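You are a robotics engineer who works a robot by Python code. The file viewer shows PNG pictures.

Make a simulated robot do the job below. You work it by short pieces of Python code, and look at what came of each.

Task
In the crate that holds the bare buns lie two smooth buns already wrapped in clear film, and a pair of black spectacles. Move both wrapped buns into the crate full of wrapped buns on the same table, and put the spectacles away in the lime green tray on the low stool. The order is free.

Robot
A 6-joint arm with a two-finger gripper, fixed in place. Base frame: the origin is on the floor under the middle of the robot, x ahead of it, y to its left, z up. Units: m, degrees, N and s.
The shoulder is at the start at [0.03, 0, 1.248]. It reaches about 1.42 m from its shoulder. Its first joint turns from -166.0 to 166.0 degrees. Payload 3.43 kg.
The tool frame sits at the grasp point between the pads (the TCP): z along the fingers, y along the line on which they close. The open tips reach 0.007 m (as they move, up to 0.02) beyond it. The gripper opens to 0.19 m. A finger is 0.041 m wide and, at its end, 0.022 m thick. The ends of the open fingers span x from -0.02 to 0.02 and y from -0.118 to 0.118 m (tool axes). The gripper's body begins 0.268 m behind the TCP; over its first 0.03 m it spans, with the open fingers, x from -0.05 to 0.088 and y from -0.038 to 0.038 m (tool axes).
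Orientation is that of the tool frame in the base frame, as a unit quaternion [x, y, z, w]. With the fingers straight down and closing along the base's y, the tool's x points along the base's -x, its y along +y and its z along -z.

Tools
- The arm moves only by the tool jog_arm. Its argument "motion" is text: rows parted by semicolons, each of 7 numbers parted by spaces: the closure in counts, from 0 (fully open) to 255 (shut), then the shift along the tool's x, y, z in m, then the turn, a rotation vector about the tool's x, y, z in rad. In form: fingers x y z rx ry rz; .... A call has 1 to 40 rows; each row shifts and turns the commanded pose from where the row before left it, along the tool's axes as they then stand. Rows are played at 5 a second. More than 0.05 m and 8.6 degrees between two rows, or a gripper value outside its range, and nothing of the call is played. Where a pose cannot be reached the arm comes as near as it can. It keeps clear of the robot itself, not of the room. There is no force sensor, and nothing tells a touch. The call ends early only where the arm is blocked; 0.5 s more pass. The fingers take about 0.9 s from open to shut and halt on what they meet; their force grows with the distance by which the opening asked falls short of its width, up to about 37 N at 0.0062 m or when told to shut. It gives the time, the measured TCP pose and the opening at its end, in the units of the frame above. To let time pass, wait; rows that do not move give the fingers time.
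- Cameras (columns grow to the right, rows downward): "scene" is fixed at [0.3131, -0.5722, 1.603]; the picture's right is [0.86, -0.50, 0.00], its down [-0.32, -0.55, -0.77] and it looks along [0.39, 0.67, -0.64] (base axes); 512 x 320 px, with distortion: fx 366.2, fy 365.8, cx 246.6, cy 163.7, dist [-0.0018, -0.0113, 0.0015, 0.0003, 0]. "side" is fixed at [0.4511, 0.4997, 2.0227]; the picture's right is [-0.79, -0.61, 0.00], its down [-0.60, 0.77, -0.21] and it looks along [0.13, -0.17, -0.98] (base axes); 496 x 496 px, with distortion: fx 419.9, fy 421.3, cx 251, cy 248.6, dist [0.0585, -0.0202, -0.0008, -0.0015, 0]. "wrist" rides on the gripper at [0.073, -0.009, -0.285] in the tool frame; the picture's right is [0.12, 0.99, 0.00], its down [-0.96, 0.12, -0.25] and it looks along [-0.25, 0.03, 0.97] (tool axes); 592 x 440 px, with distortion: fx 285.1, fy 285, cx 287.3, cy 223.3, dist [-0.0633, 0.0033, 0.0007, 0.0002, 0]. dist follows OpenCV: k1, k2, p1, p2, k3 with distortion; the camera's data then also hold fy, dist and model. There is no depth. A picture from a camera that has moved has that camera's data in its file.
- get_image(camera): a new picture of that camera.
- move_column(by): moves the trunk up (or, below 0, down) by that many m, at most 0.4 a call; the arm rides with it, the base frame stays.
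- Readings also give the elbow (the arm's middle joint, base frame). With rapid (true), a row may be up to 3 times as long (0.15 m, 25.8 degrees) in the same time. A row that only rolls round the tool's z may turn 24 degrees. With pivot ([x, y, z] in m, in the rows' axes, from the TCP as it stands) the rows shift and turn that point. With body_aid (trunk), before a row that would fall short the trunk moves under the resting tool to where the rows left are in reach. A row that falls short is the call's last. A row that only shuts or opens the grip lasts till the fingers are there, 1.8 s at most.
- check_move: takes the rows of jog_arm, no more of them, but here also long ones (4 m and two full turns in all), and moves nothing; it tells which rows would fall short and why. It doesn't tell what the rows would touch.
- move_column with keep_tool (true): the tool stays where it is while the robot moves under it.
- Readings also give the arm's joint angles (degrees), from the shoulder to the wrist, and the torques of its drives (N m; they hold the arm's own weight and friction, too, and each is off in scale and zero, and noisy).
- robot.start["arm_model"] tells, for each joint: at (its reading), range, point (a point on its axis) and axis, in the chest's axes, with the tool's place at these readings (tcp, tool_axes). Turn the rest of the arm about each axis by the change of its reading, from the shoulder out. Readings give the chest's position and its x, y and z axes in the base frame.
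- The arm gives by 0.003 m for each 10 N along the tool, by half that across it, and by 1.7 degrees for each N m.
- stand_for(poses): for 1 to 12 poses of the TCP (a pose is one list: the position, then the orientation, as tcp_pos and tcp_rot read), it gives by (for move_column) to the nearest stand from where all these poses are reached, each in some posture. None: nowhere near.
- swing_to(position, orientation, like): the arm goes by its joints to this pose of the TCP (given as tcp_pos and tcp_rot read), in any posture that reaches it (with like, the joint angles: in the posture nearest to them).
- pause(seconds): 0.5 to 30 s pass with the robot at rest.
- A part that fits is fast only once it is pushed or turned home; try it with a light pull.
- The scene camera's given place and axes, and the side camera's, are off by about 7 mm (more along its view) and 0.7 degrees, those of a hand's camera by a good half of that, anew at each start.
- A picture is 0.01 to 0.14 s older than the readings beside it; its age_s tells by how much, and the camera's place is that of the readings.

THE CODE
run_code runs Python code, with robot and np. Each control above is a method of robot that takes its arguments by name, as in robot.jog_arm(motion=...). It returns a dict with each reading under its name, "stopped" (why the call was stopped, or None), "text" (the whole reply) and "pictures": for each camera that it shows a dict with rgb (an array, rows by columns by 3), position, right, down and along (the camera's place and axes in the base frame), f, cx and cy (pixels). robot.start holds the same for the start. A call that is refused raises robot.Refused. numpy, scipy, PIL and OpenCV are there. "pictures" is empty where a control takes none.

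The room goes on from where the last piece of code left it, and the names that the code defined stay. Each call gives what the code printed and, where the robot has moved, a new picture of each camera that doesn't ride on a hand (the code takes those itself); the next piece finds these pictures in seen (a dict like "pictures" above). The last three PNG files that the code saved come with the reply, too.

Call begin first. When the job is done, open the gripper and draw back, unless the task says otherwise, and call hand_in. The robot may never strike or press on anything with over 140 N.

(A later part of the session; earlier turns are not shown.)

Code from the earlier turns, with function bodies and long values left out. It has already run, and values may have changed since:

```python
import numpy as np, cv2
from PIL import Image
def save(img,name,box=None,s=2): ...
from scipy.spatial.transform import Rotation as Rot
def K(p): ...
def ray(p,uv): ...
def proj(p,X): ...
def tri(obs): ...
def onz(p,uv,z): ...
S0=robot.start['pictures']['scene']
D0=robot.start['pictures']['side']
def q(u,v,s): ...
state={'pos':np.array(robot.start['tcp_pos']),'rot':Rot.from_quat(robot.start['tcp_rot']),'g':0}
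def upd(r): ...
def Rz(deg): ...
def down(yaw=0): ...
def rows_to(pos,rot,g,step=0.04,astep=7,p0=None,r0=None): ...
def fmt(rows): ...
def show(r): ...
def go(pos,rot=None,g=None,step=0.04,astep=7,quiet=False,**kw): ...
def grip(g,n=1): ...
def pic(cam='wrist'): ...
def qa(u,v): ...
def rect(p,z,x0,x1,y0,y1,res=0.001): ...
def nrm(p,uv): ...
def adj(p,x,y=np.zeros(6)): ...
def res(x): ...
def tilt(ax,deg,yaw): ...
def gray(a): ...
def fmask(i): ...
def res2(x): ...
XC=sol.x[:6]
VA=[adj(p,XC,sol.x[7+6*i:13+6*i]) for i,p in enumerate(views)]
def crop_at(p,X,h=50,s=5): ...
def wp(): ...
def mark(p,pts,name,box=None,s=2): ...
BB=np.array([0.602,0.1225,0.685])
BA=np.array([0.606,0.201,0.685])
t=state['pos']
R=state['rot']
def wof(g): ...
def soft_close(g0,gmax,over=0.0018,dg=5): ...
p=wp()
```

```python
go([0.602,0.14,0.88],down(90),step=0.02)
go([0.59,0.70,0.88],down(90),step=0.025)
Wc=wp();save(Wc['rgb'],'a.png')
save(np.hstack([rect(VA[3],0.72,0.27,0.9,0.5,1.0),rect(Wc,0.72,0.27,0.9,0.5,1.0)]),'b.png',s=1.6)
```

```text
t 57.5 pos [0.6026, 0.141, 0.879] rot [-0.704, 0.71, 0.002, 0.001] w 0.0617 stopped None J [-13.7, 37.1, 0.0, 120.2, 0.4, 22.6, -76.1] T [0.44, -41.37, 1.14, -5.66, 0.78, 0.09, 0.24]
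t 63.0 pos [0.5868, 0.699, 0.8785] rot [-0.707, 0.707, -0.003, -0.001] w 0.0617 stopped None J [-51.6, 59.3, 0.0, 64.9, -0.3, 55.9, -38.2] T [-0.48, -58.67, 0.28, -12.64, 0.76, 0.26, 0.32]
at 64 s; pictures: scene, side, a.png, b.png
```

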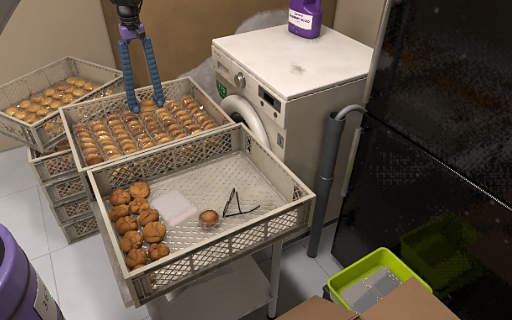

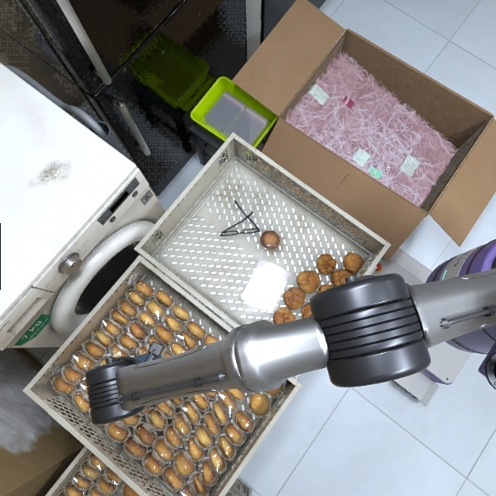

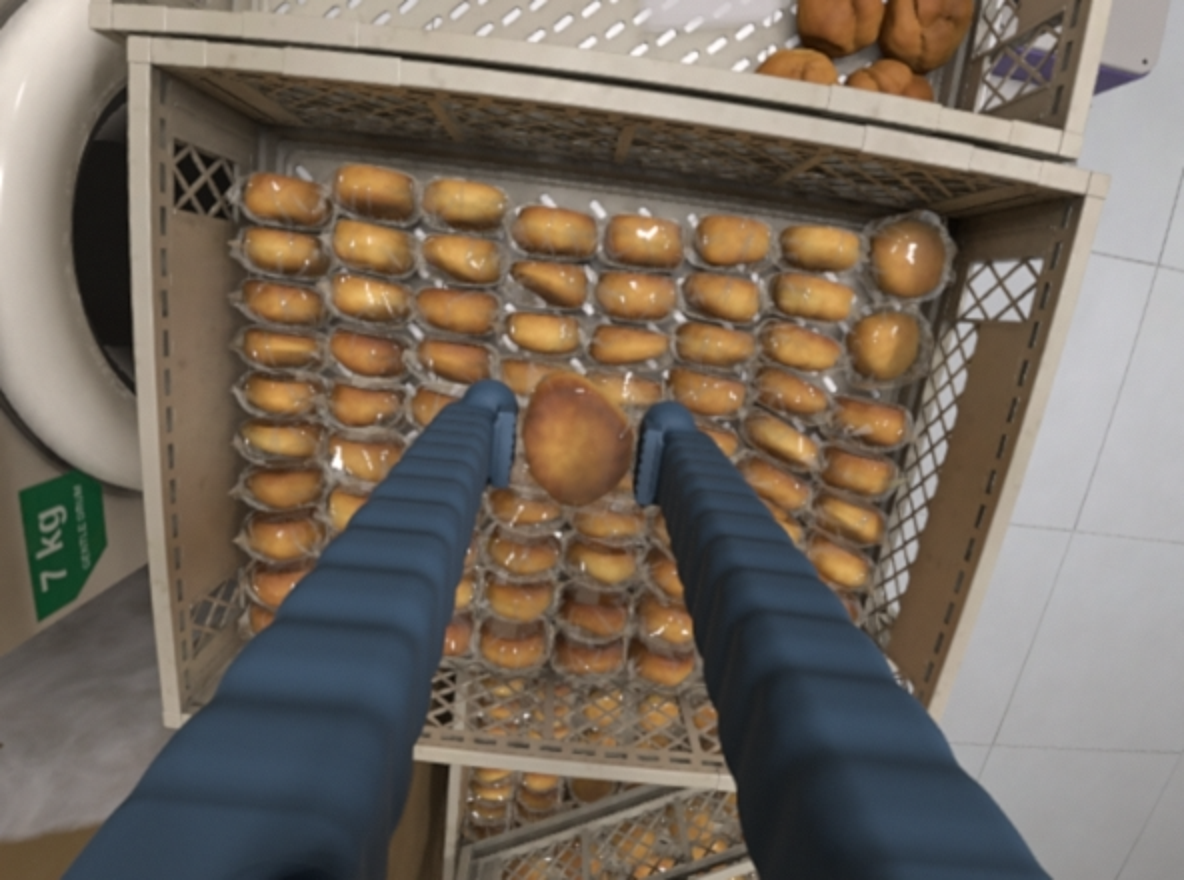

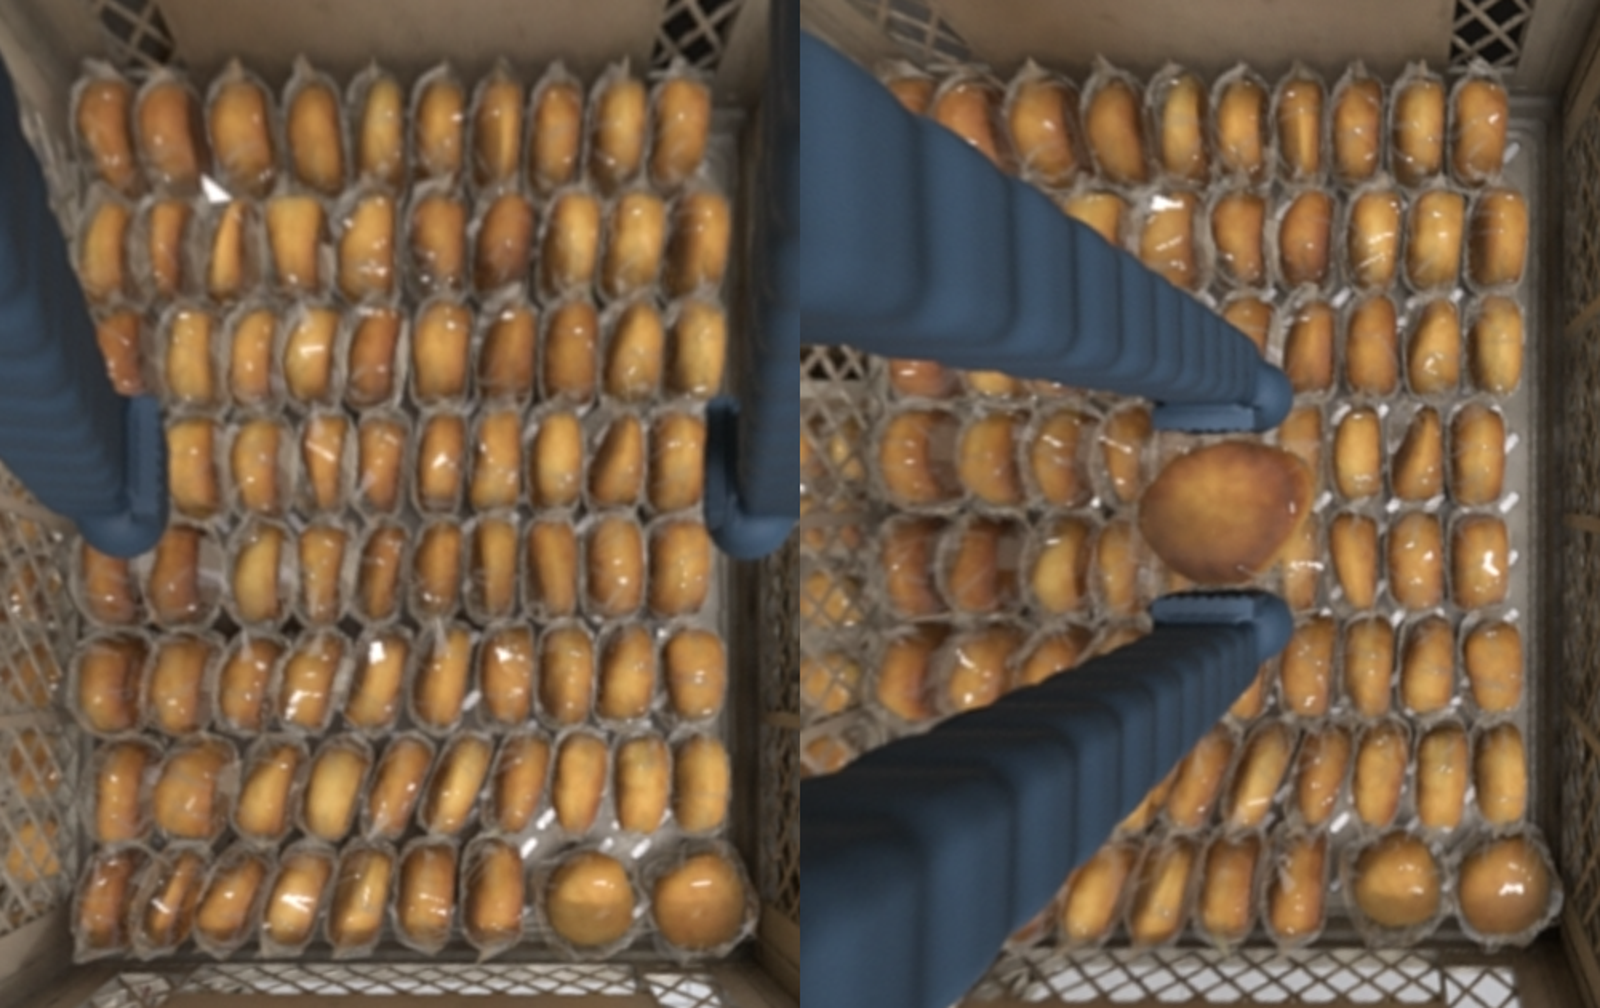

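```python
go([0.647,0.706,0.80],down(90),step=0.02)
ims=[];sc=[]
for z in (0.775,0.766,0.760):
    go([0.647,0.706,z],down(90),step=0.006)
    ims.append(pic()['rgb'][160:290,220:350]);sc.append(pic('scene')['rgb'][90:150,130:200])
save(np.hstack(ims),'a.png',s=4);save(np.hstack(sc),'b.png',s=7)
```

```text
t 68.0 pos [0.6486, 0.7054, 0.7977] rot [-0.707, 0.708, 0.002, -0.004] w 0.0617 stopped None J [-48.7, 69.9, 0.0, 51.6, 0.3, 58.8, -41.4] T [-0.67, -61.91, 1.37, -12.46, 0.52, 0.33, 0.21]
t 69.6 pos [0.6452, 0.7087, 0.776] rot [0.707, -0.707, 0.0, -0.002] w 0.0617 stopped None J [-49.2, 70.6, 0.0, 53.2, -0.3, 55.9, -40.7] T [-0.9, -62.55, 2.71, -11.37, 0.84, 0.08, 0.34]
t 72.0 pos [0.6476, 0.705, 0.7653] rot [0.707, -0.707, 0.0, -0.002] w 0.0617 stopped None J [-48.9, 71.2, 0.0, 53.3, -0.2, 55.2, -41.0] T [-0.49, -62.94, 0.22, -11.86, 0.49, -0.14, 0.46]
t 72.8 pos [0.6466, 0.7066, 0.7597] rot [-0.707, 0.707, -0.002, -0.002] w 0.0617 stopped None J [-49.0, 72.2, 0.0, 51.7, -0.3, 56.3, -40.8] T [0.44, -62.47, 0.88, -12.47, 0.74, -0.01, 0.47]
at 73 s; pictures: scene, side, a.png, b.png
```

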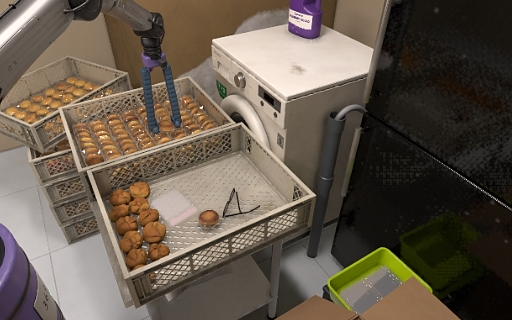

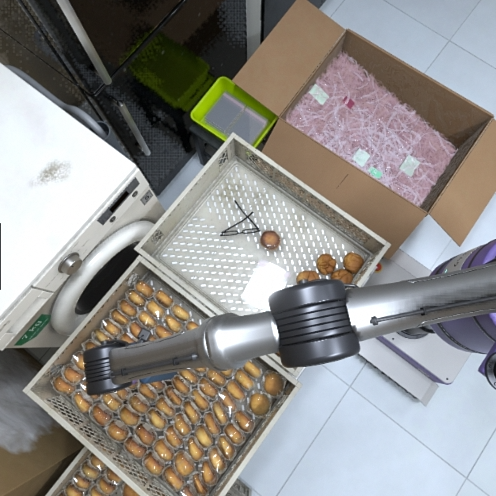

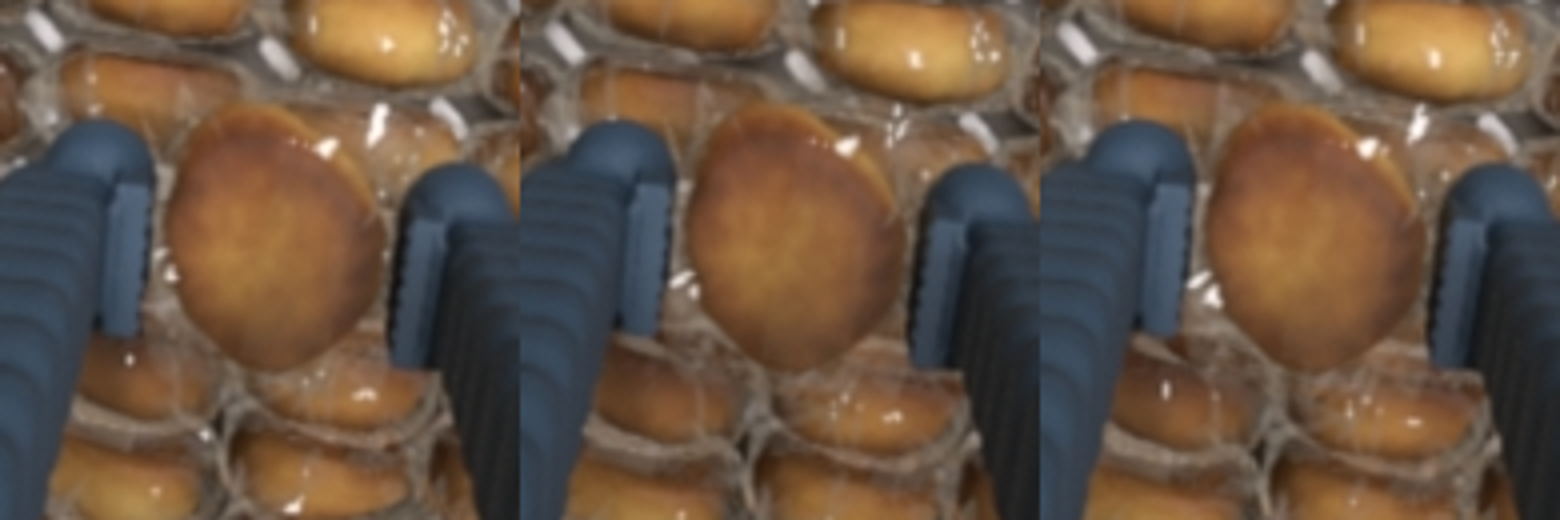

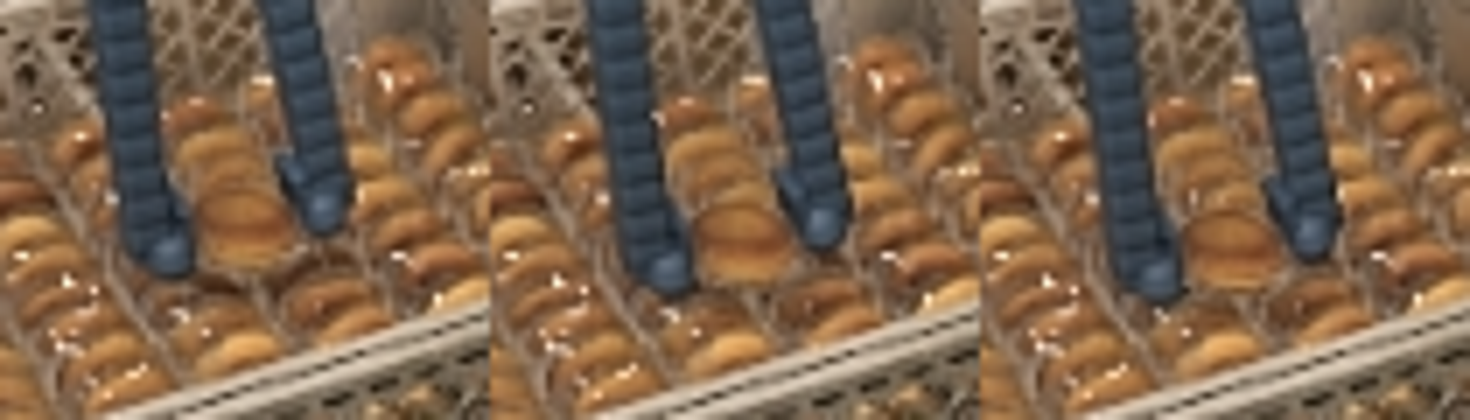

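```python
go([0.647,0.706,0.7565],down(90),step=0.003)
ims=[pic()['rgb'][160:290,220:350]];sc=[pic('scene')['rgb'][90:150,130:200]]
r=robot.jog_arm(motion=fmt([[g,0,0,0,0,0,0] for g in (164,157,150,143,135,125,115)]));upd(r);state['g']=115;show(r)
ims.append(pic()['rgb'][160:290,220:350]);sc.append(pic('scene')['rgb'][90:150,130:200])
go([0.647,0.706,0.80],down(90),step=0.012)
go([0.647,0.706,0.87],down(90),step=0.03)
ims.append(pic()['rgb'][160:290,220:350]);sc.append(pic('scene')['rgb'][90:150,130:200])
save(np.hstack(ims),'a.png',s=4);save(np.hstack(sc),'b.png',s=7)
```

```text
t 74.3 pos [0.6458, 0.7042, 0.7561] rot [-0.707, 0.707, 0.003, 0.001] w 0.0617 stopped None J [-48.7, 72.0, 0.0, 52.8, 0.4, 55.1, -41.5] T [-0.2, -62.58, 1.32, -10.83, 0.74, -0.22, 0.41]
t 76.6 pos [0.6468, 0.7049, 0.7565] rot [0.707, -0.707, -0.002, 0.002] w 0.1044 stopped None J [-48.8, 72.1, 0.0, 52.5, 0.2, 55.5, -41.3] T [0.51, -61.78, 1.22, -11.73, 0.65, 0.21, 0.37]
t 78.4 pos [0.6473, 0.7062, 0.7997] rot [-0.706, 0.708, -0.001, 0.005] w 0.1044 stopped None J [-49.0, 68.6, 0.0, 54.4, -0.3, 56.4, -40.9] T [-0.14, -60.97, 1.76, -12.27, 0.64, 0.04, 0.27]
t 79.5 pos [0.6451, 0.7061, 0.8709] rot [0.711, -0.703, -0.002, 0.0] w 0.1044 stopped None J [-48.9, 64.8, 0.0, 53.2, 0.2, 62.1, -41.7] T [0.1, -61.87, 1.57, -12.22, 0.77, -0.22, 0.19]
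at 79 s; pictures: scene, side, a.png, b.png
```

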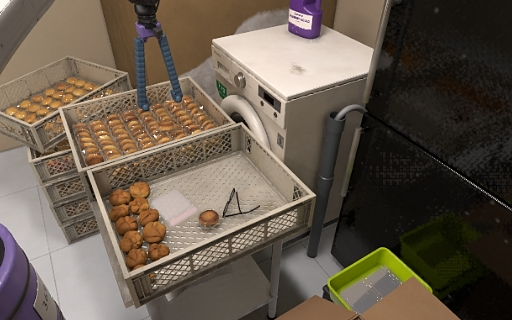

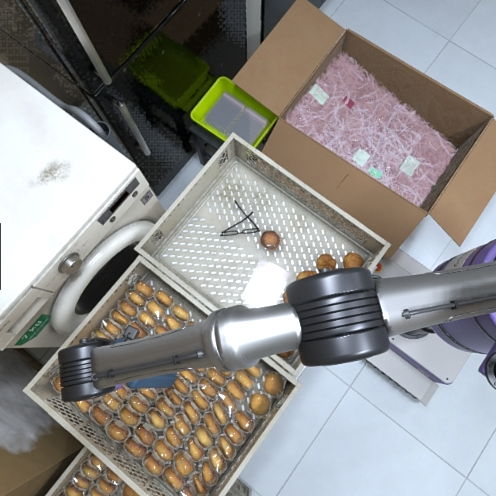

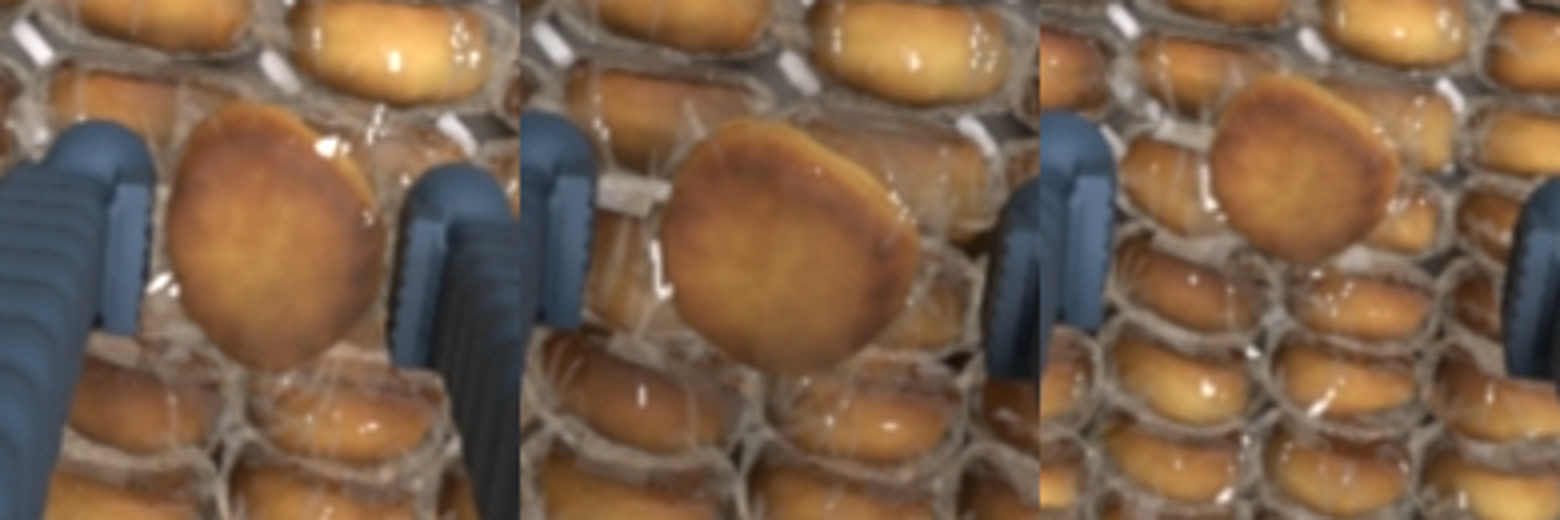

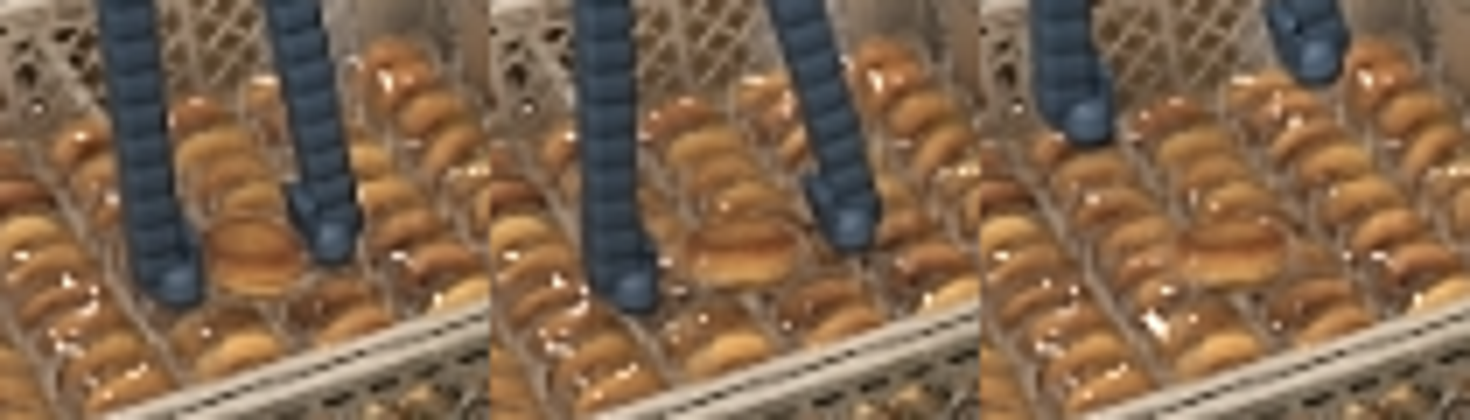

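```python
go([0.61,0.40,0.88],down(30),g=118)
go([0.606,0.201,0.85],down(-35))
go([0.606,0.201,0.745],down(-35),step=0.025)
p=wp();t=state['pos'];R=state['rot']
fp=[np.r_[BA[:2],0.67]+down(-35).apply([a,b,0]) for a in(-.02,.02) for b in(-.073,-.051,.051,.073)]
mark(p,[BA]+fp,'a.png',box=(150,100,450,340),s=4)
save(rect(p,0.685,0.53,0.81,0.05,0.33),'b.png',s=3)
```

```text
t 81.7 pos [0.612, 0.4013, 0.8818] rot [-0.254, 0.967, 0.003, 0.001] w 0.1024 stopped None J [-34.5, 43.6, 0.0, 102.5, 0.5, 33.6, 4.7] T [-0.42, -48.78, 2.21, -7.38, 0.72, -0.11, 0.33]
t 84.1 pos [0.6041, 0.2014, 0.8521] rot [0.299, 0.954, -0.005, -0.001] w 0.1024 stopped None J [-19.6, 40.6, 0.0, 117.2, -0.8, 22.5, 55.1] T [1.61, -42.96, 0.25, -6.05, 0.8, 0.13, 0.26]
t 85.5 pos [0.6071, 0.2004, 0.7477] rot [0.302, 0.953, -0.003, 0.003] w 0.1024 stopped None J [-19.4, 50.8, 0.0, 116.3, -1.9, 12.8, 56.2] T [-0.13, -46.99, 2.0, -3.52, 0.87, 0.04, 0.27]
at 85 s; pictures: scene, side, a.png, b.png
```

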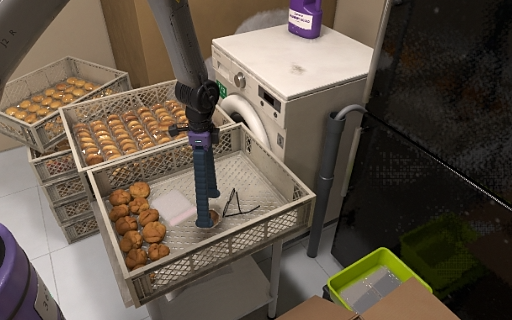

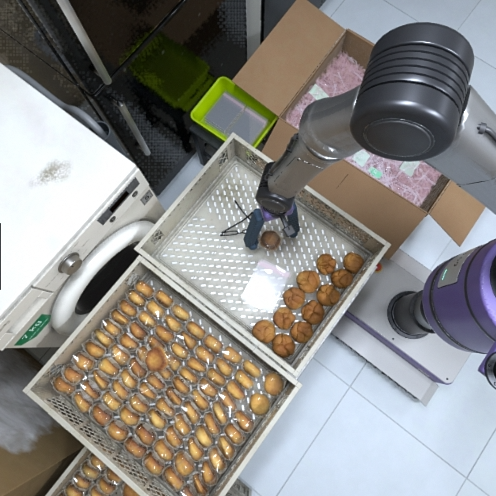

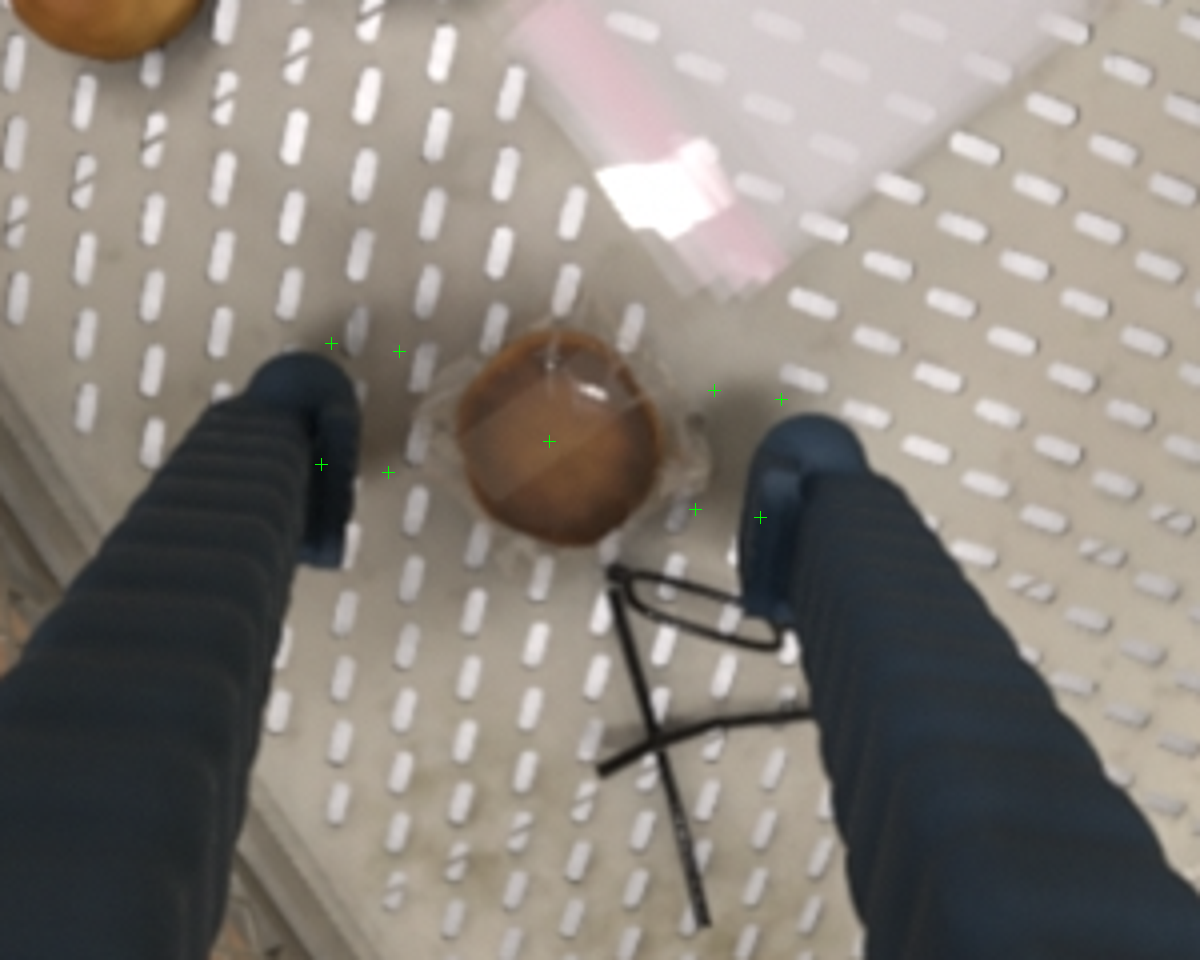

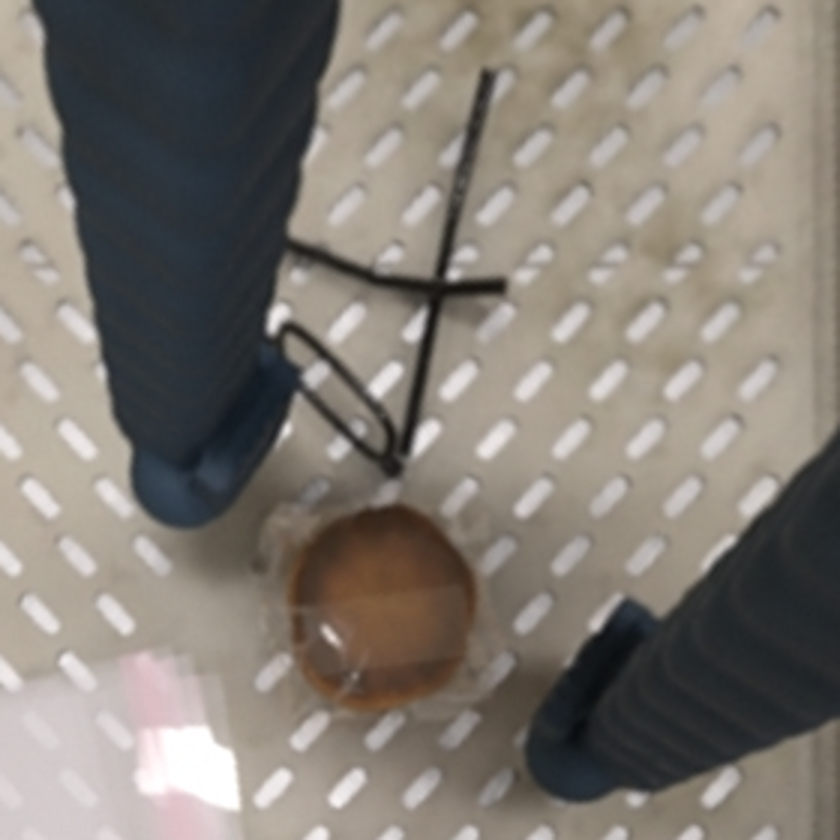

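```python
grip(108)
go([0.607,0.202,0.691],down(-35),step=0.01)
ims=[pic()['rgb'][150:300,210:360]]
r=robot.jog_arm(motion=fmt([[g,0,0,0,0,0,0] for g in (125,140,150,160,168,176,176)]));upd(r);state['g']=176;show(r)
ims.append(pic()['rgb'][150:300,210:360])
go([0.606,0.202,0.73],down(-35),step=0.008)
ims.append(pic()['rgb'][150:300,210:360])
save(np.hstack(ims),'a.png',s=3.5)
save(pic('scene')['rgb'],'c.png',box=(160,170,280,260),s=7)
```

```text
t 86.1 pos [0.6067, 0.1995, 0.7455] rot [0.302, 0.953, -0.003, 0.003] w 0.1091 stopped None J [-19.4, 50.9, 0.0, 116.4, -2.0, 12.6, 56.4] T [0.1, -47.24, 2.17, -4.26, 0.7, 0.2, 0.4]
t 87.7 pos [0.6083, 0.2014, 0.6927] rot [0.301, 0.954, 0.0, 0.002] w 0.1091 stopped None J [-19.3, 56.3, 0.0, 114.9, -0.7, 8.4, 55.0] T [-0.06, -49.41, 1.92, -2.79, 0.6, -0.04, 0.33]
t 90.8 pos [0.6088, 0.2011, 0.6928] rot [0.301, 0.954, 0.004, 0.0] w 0.0575 stopped None J [-19.0, 56.3, 0.0, 114.9, 1.9, 8.4, 52.1] T [-0.18, -48.43, 1.14, -2.2, 0.7, 0.09, 0.36]
t 93.3 pos [0.6057, 0.2023, 0.728] rot [0.299, 0.954, -0.001, -0.001] w 0.0663 stopped None J [-19.6, 52.8, 0.0, 115.9, -1.0, 11.5, 55.3] T [-0.16, -46.55, 0.96, -3.51, 0.52, 0.21, 0.39]
at 93 s; pictures: scene, side, a.png, c.png
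```

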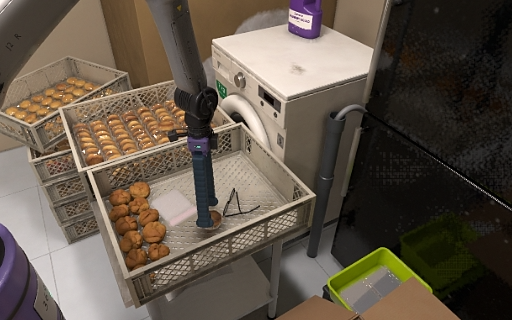

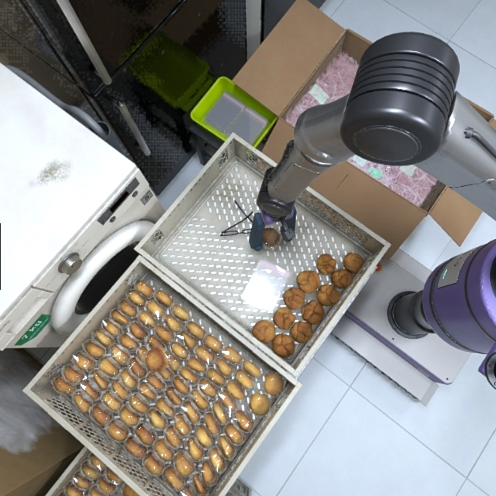

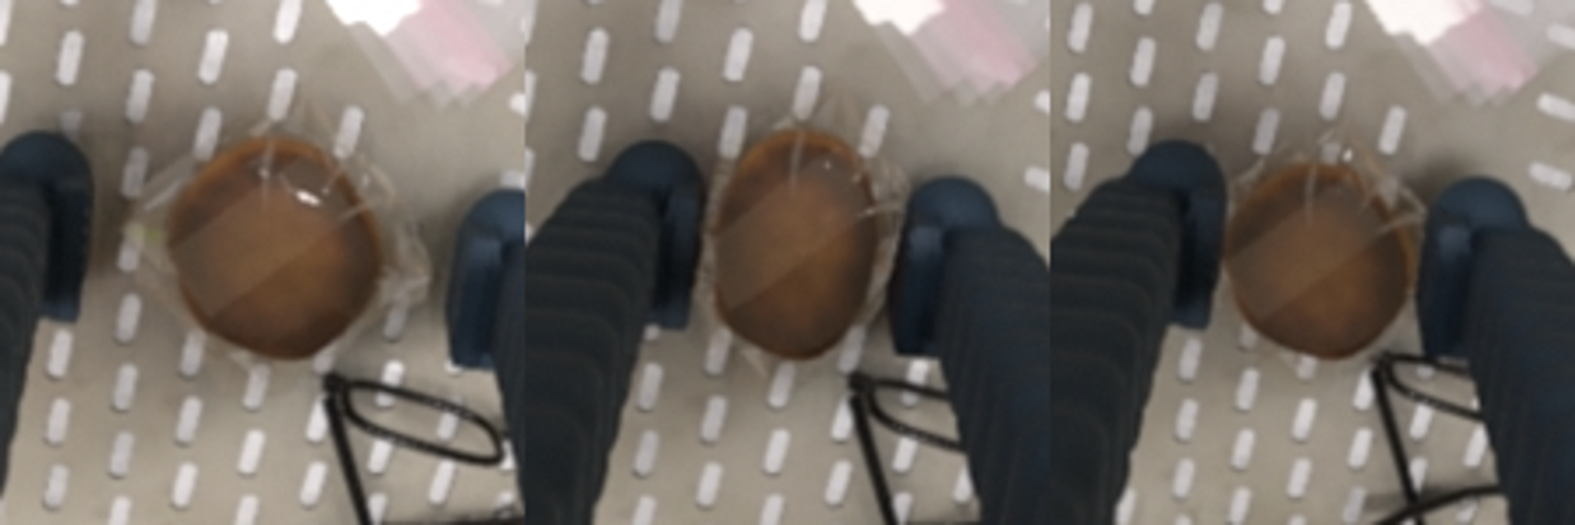

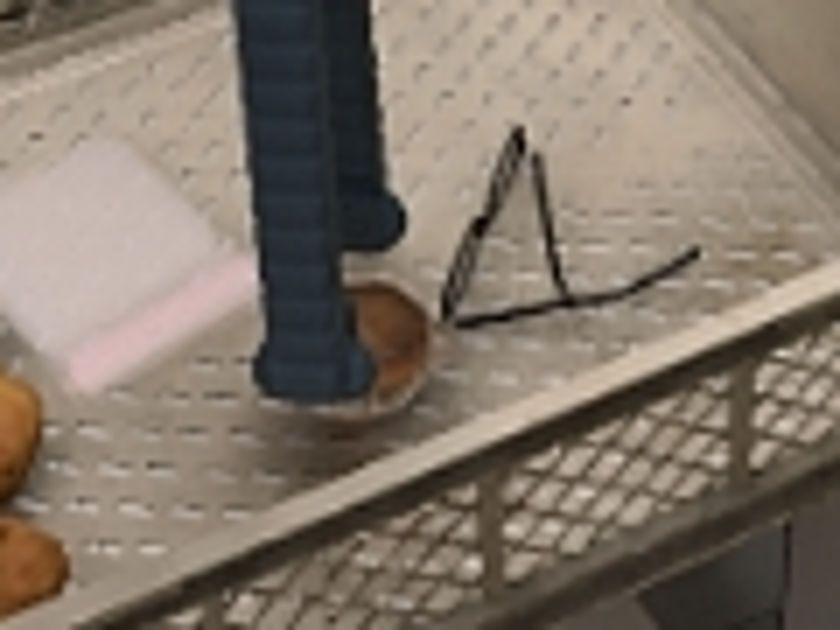

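```python
r=robot.pause(seconds=1);upd(r);show(r)
p=wp();S=pic('scene');D=pic('side')
mark(p,[BA,state['pos']],'a.png',box=(200,140,380,310),s=6)
save(np.hstack([S0['rgb'][185:250,180:250],S['rgb'][185:250,180:250]]),'b.png',s=10)
save(np.hstack([D0['rgb'][205:275,235:305],D['rgb'][205:275,235:305]]),'c.png',s=10)
```

```text
t 94.4 pos [0.6054, 0.2025, 0.7279] rot [0.299, 0.954, -0.002, -0.001] w 0.0591 stopped None J [-19.6, 52.8, 0.0, 115.9, -1.0, 11.5, 55.4] T [-0.61, -48.01, 1.21, -2.91, 0.64, -0.05, 0.38]
at 94 s; pictures: scene, side, a.png, b.png, c.png
```

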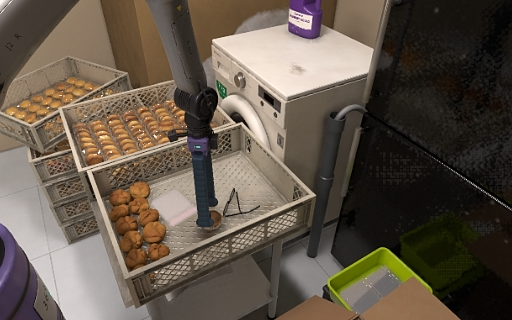

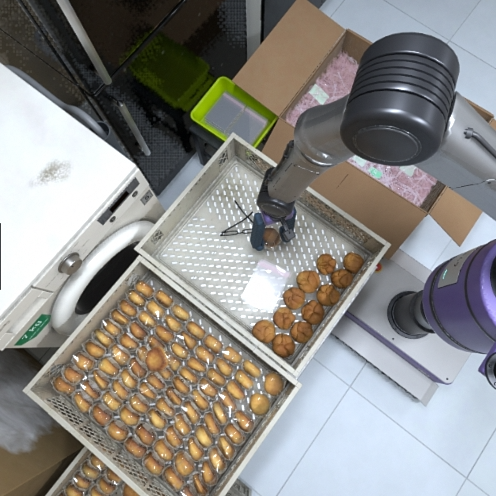

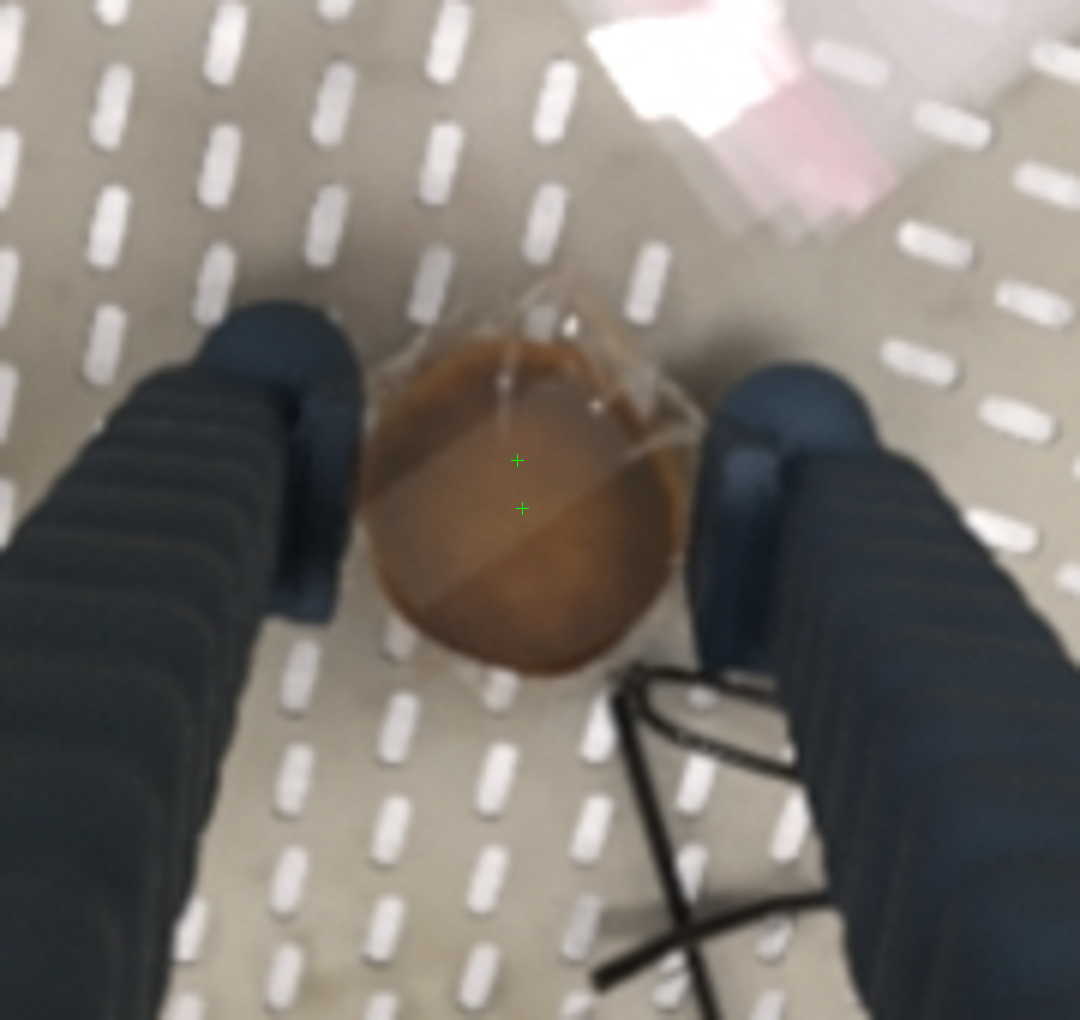

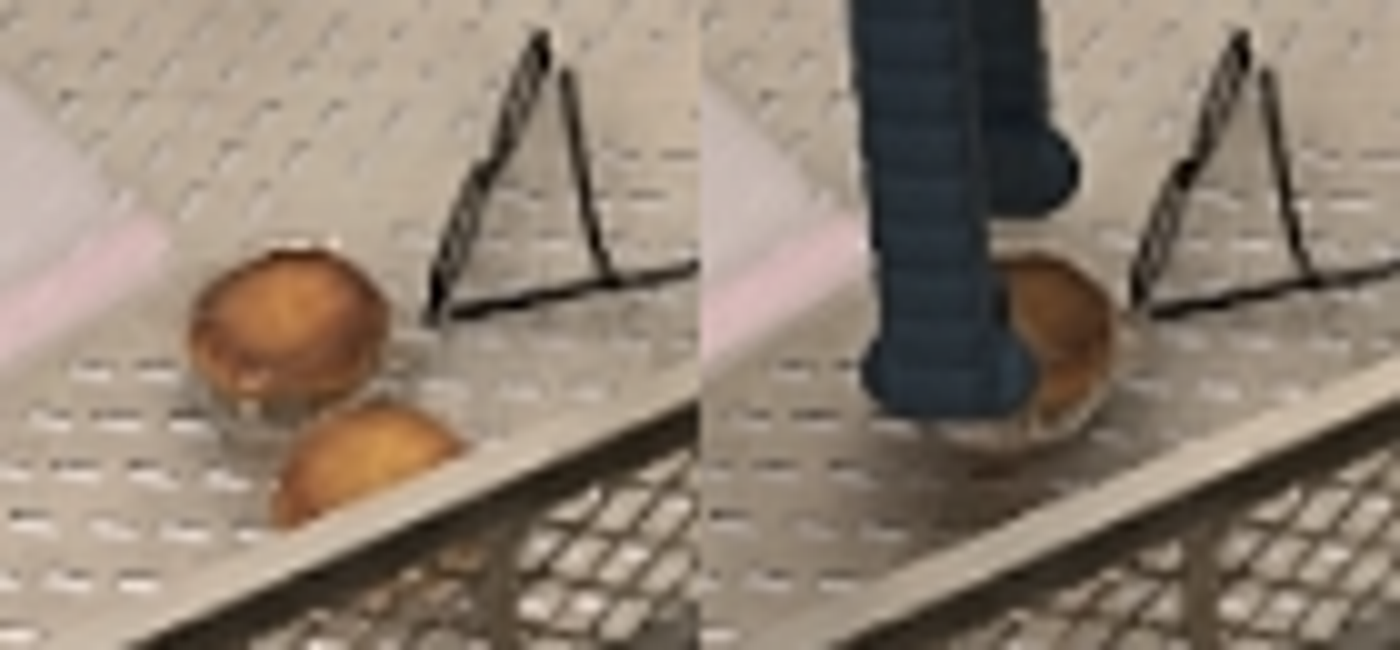

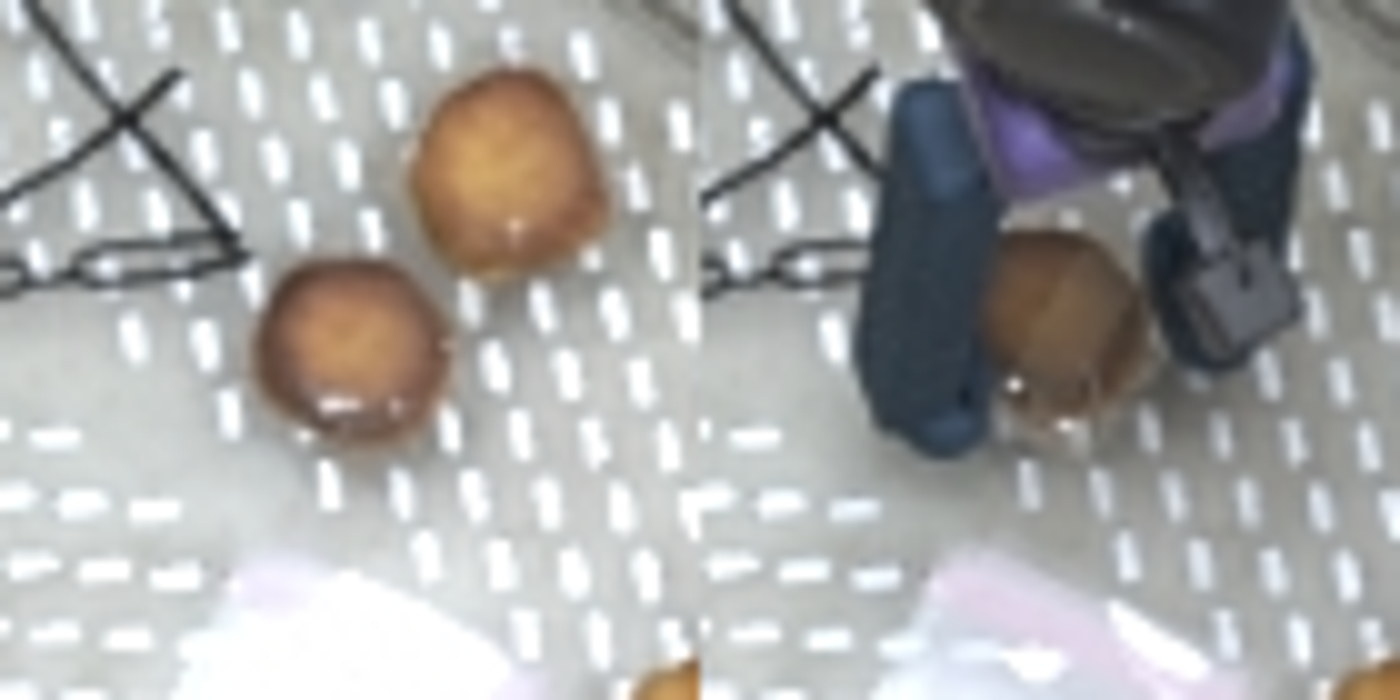

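```python
grip(105)
go([0.612,0.198,0.78],down(-35),step=0.02)
p1=wp()
go([0.612,0.198,0.78],down(0),step=0.02)
p2=wp()
go([0.612,0.25,0.79],down(0),step=0.02)
p3=wp()
save(np.hstack([rect(p,0.685,0.53,0.71,0.11,0.31) for p in(p1,p2,p3)]),'a.png',s=2.6)
```

```text
t 95.2 pos [0.6057, 0.2023, 0.7277] rot [0.299, 0.954, -0.002, -0.001] w 0.1114 stopped None J [-19.5, 52.8, 0.0, 115.8, -0.9, 11.7, 55.2] T [-0.3, -46.81, 1.05, -4.2, 0.6, 0.1, 0.51]
t 96.3 pos [0.6118, 0.1985, 0.779] rot [0.299, 0.954, -0.001, 0.0] w 0.1114 stopped None J [-19.0, 47.8, 0.0, 116.4, -0.5, 15.8, 54.2] T [-0.17, -48.05, 0.9, -5.08, 0.64, -0.09, 0.49]
t 97.7 pos [0.6112, 0.1985, 0.7812] rot [0.0, 1.0, 0.002, 0.0] w 0.1114 stopped None J [-18.7, 47.5, 0.0, 116.6, 0.9, 15.8, 17.8] T [1.68, -46.44, -0.07, -4.52, 0.46, 0.15, 0.11]
t 98.7 pos [0.6136, 0.2488, 0.7897] rot [0.001, 1.0, -0.001, 0.0] w 0.1114 stopped None J [-23.3, 47.7, 0.0, 113.3, -0.5, 19.1, 23.9] T [-0.09, -47.5, 2.33, -5.56, 0.49, 0.1, 0.68]
at 99 s; pictures: scene, side, a.png
```

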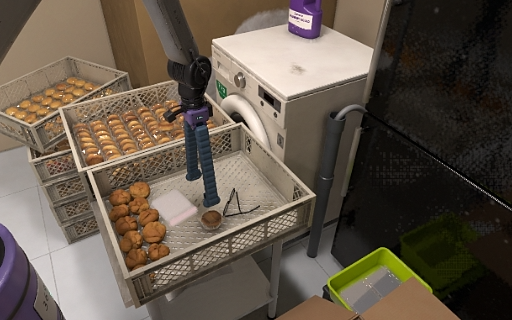

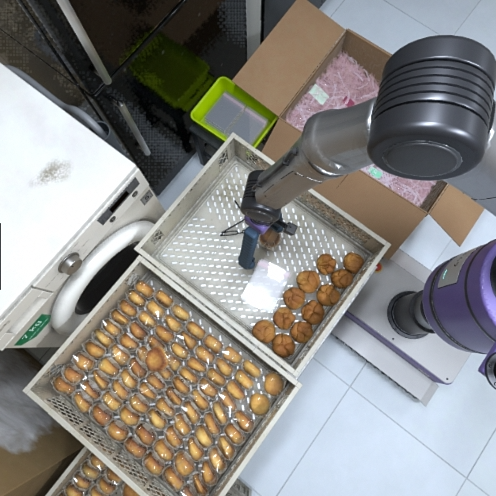

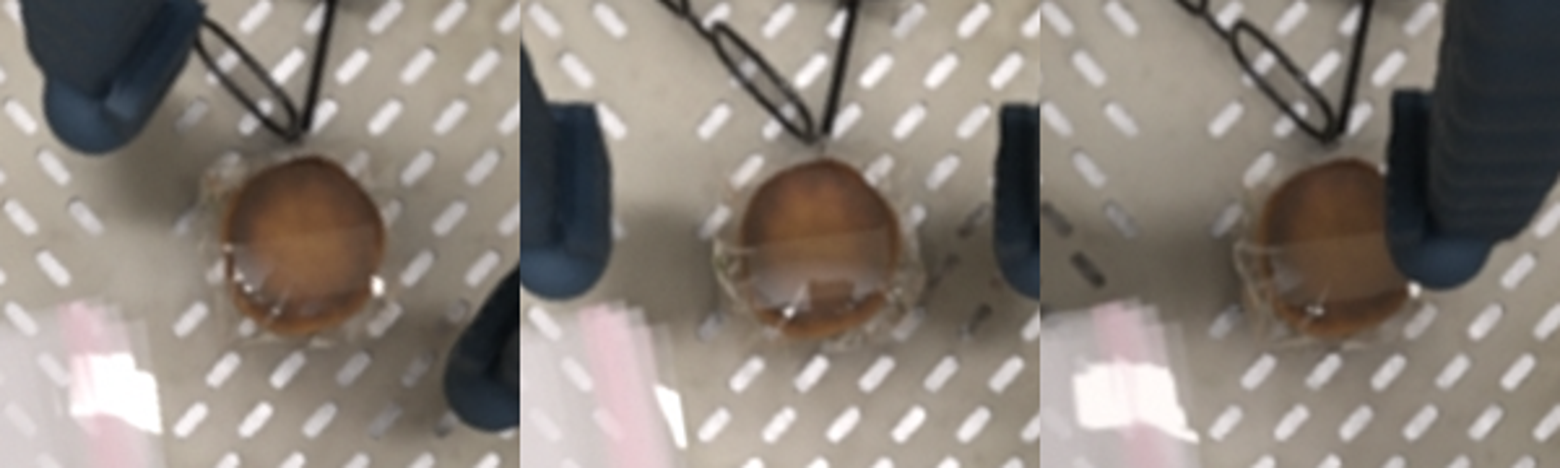

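```python
def fuse(r,pp,pr,a=0.3):
    mp=np.array(r['tcp_pos']);mr=Rot.from_quat(r['tcp_rot'])
    if r['stopped'] or np.linalg.norm(mp-pp)>0.008: a=1
    state['pos']=pp+a*(mp-pp);state['rot']=pr*Rot.from_rotvec(a*(pr.inv()*mr).as_rotvec());state['r']=r
def play(rows,**kw):
    pp=state['pos'].copy();pr=state['rot']
    for w in rows:
        pp=pp+pr.apply(w[1:4]);pr=pr*Rot.from_rotvec(w[4:7])
    r=robot.jog_arm(motion=fmt(rows),**kw);fuse(r,pp,pr);state['g']=rows[-1][0];return r
def go(pos,rot=None,g=None,step=0.04,astep=7,quiet=False,**kw):
    rot=state['rot'] if rot is None else rot
    if g is not None: state['g']=g
    rows=rows_to(pos,rot,state['g'],step,astep)
    for i in range(0,len(rows),40):
        r=play(rows[i:i+40],**kw)
        if r['stopped']: break
    if not quiet or r['stopped']: show(r)
    return r
def grip(*gs):
    r=play([[g,0,0,0,0,0,0] for g in gs]);show(r);return r
go([0.615,0.1945,0.76],down(-10),g=116,step=0.02)
go([0.615,0.1945,0.735],down(-10),step=0.02)
go([0.615,0.1945,0.72],down(-10),step=0.01)
ims=[pic()['rgb'][150:300,210:360]]
go([0.615,0.1945,0.70],down(-10),step=0.008)
go([0.615,0.1945,0.688],down(-10),step=0.005)
ims.append(pic()['rgb'][150:300,210:360]);sc=[pic('scene')['rgb'][185:250,180:250]]
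grip(135,150,160,170,177)
ims.append(pic()['rgb'][150:300,210:360]);sc.append(pic('scene')['rgb'][185:250,180:250])
for i in range(3):
    r=robot.pause(seconds=0.5);print(r['grip_width'],r['tcp_pos'])
save(np.hstack(ims),'a.png',s=3.5);save(np.hstack(sc),'b.png',s=10)
```

```text
t 99.9 pos [0.6142, 0.1962, 0.7609] rot [0.087, 0.996, 0.001, 0.001] w 0.1036 stopped None J [-18.5, 49.6, 0.0, 116.1, 0.1, 14.0, 28.4] T [0.84, -47.66, 0.74, -3.73, 0.91, -0.07, 0.18]
t 100.7 pos [0.6147, 0.1945, 0.7369] rot [0.087, 0.996, -0.001, 0.002] w 0.1036 stopped None J [-18.6, 52.1, 0.0, 115.5, -0.7, 12.3, 29.3] T [0.57, -48.17, 2.15, -4.17, 0.66, -0.1, 0.44]
t 101.4 pos [0.6134, 0.1958, 0.7187] rot [0.087, 0.996, 0.0, -0.001] w 0.1036 stopped None J [-18.5, 53.8, 0.0, 114.9, -0.7, 11.4, 29.2] T [1.87, -48.33, 2.51, -2.95, 0.72, -0.07, 0.5]
t 102.5 pos [0.6148, 0.194, 0.7018] rot [0.087, 0.996, 0.0, -0.001] w 0.1036 stopped None J [-18.5, 55.5, 0.0, 114.2, -0.8, 10.2, 29.3] T [0.7, -47.75, 2.04, -2.35, 0.66, -0.08, 0.24]
t 103.4 pos [0.6157, 0.1943, 0.6865] rot [0.087, 0.996, -0.001, -0.001] w 0.1036 stopped None J [-18.5, 56.9, 0.0, 113.7, -0.9, 9.4, 29.4] T [1.93, -49.53, 0.92, -3.31, 0.55, -0.04, 0.35]
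t 105.7 pos [0.6148, 0.1956, 0.6882] rot [0.087, 0.996, 0.0, -0.001] w 0.0572 stopped None J [-18.5, 56.9, 0.0, 113.8, -0.6, 9.4, 29.2] T [-0.26, -47.71, 1.59, -3.03, 0.67, 0.13, 0.53]
0.0572 [0.6148, 0.1956, 0.6882]
0.0572 [0.6148, 0.1956, 0.6882]
0.0572 [0.6148, 0.1956, 0.6882]
at 107 s; pictures: scene, side, a.png, b.png
```

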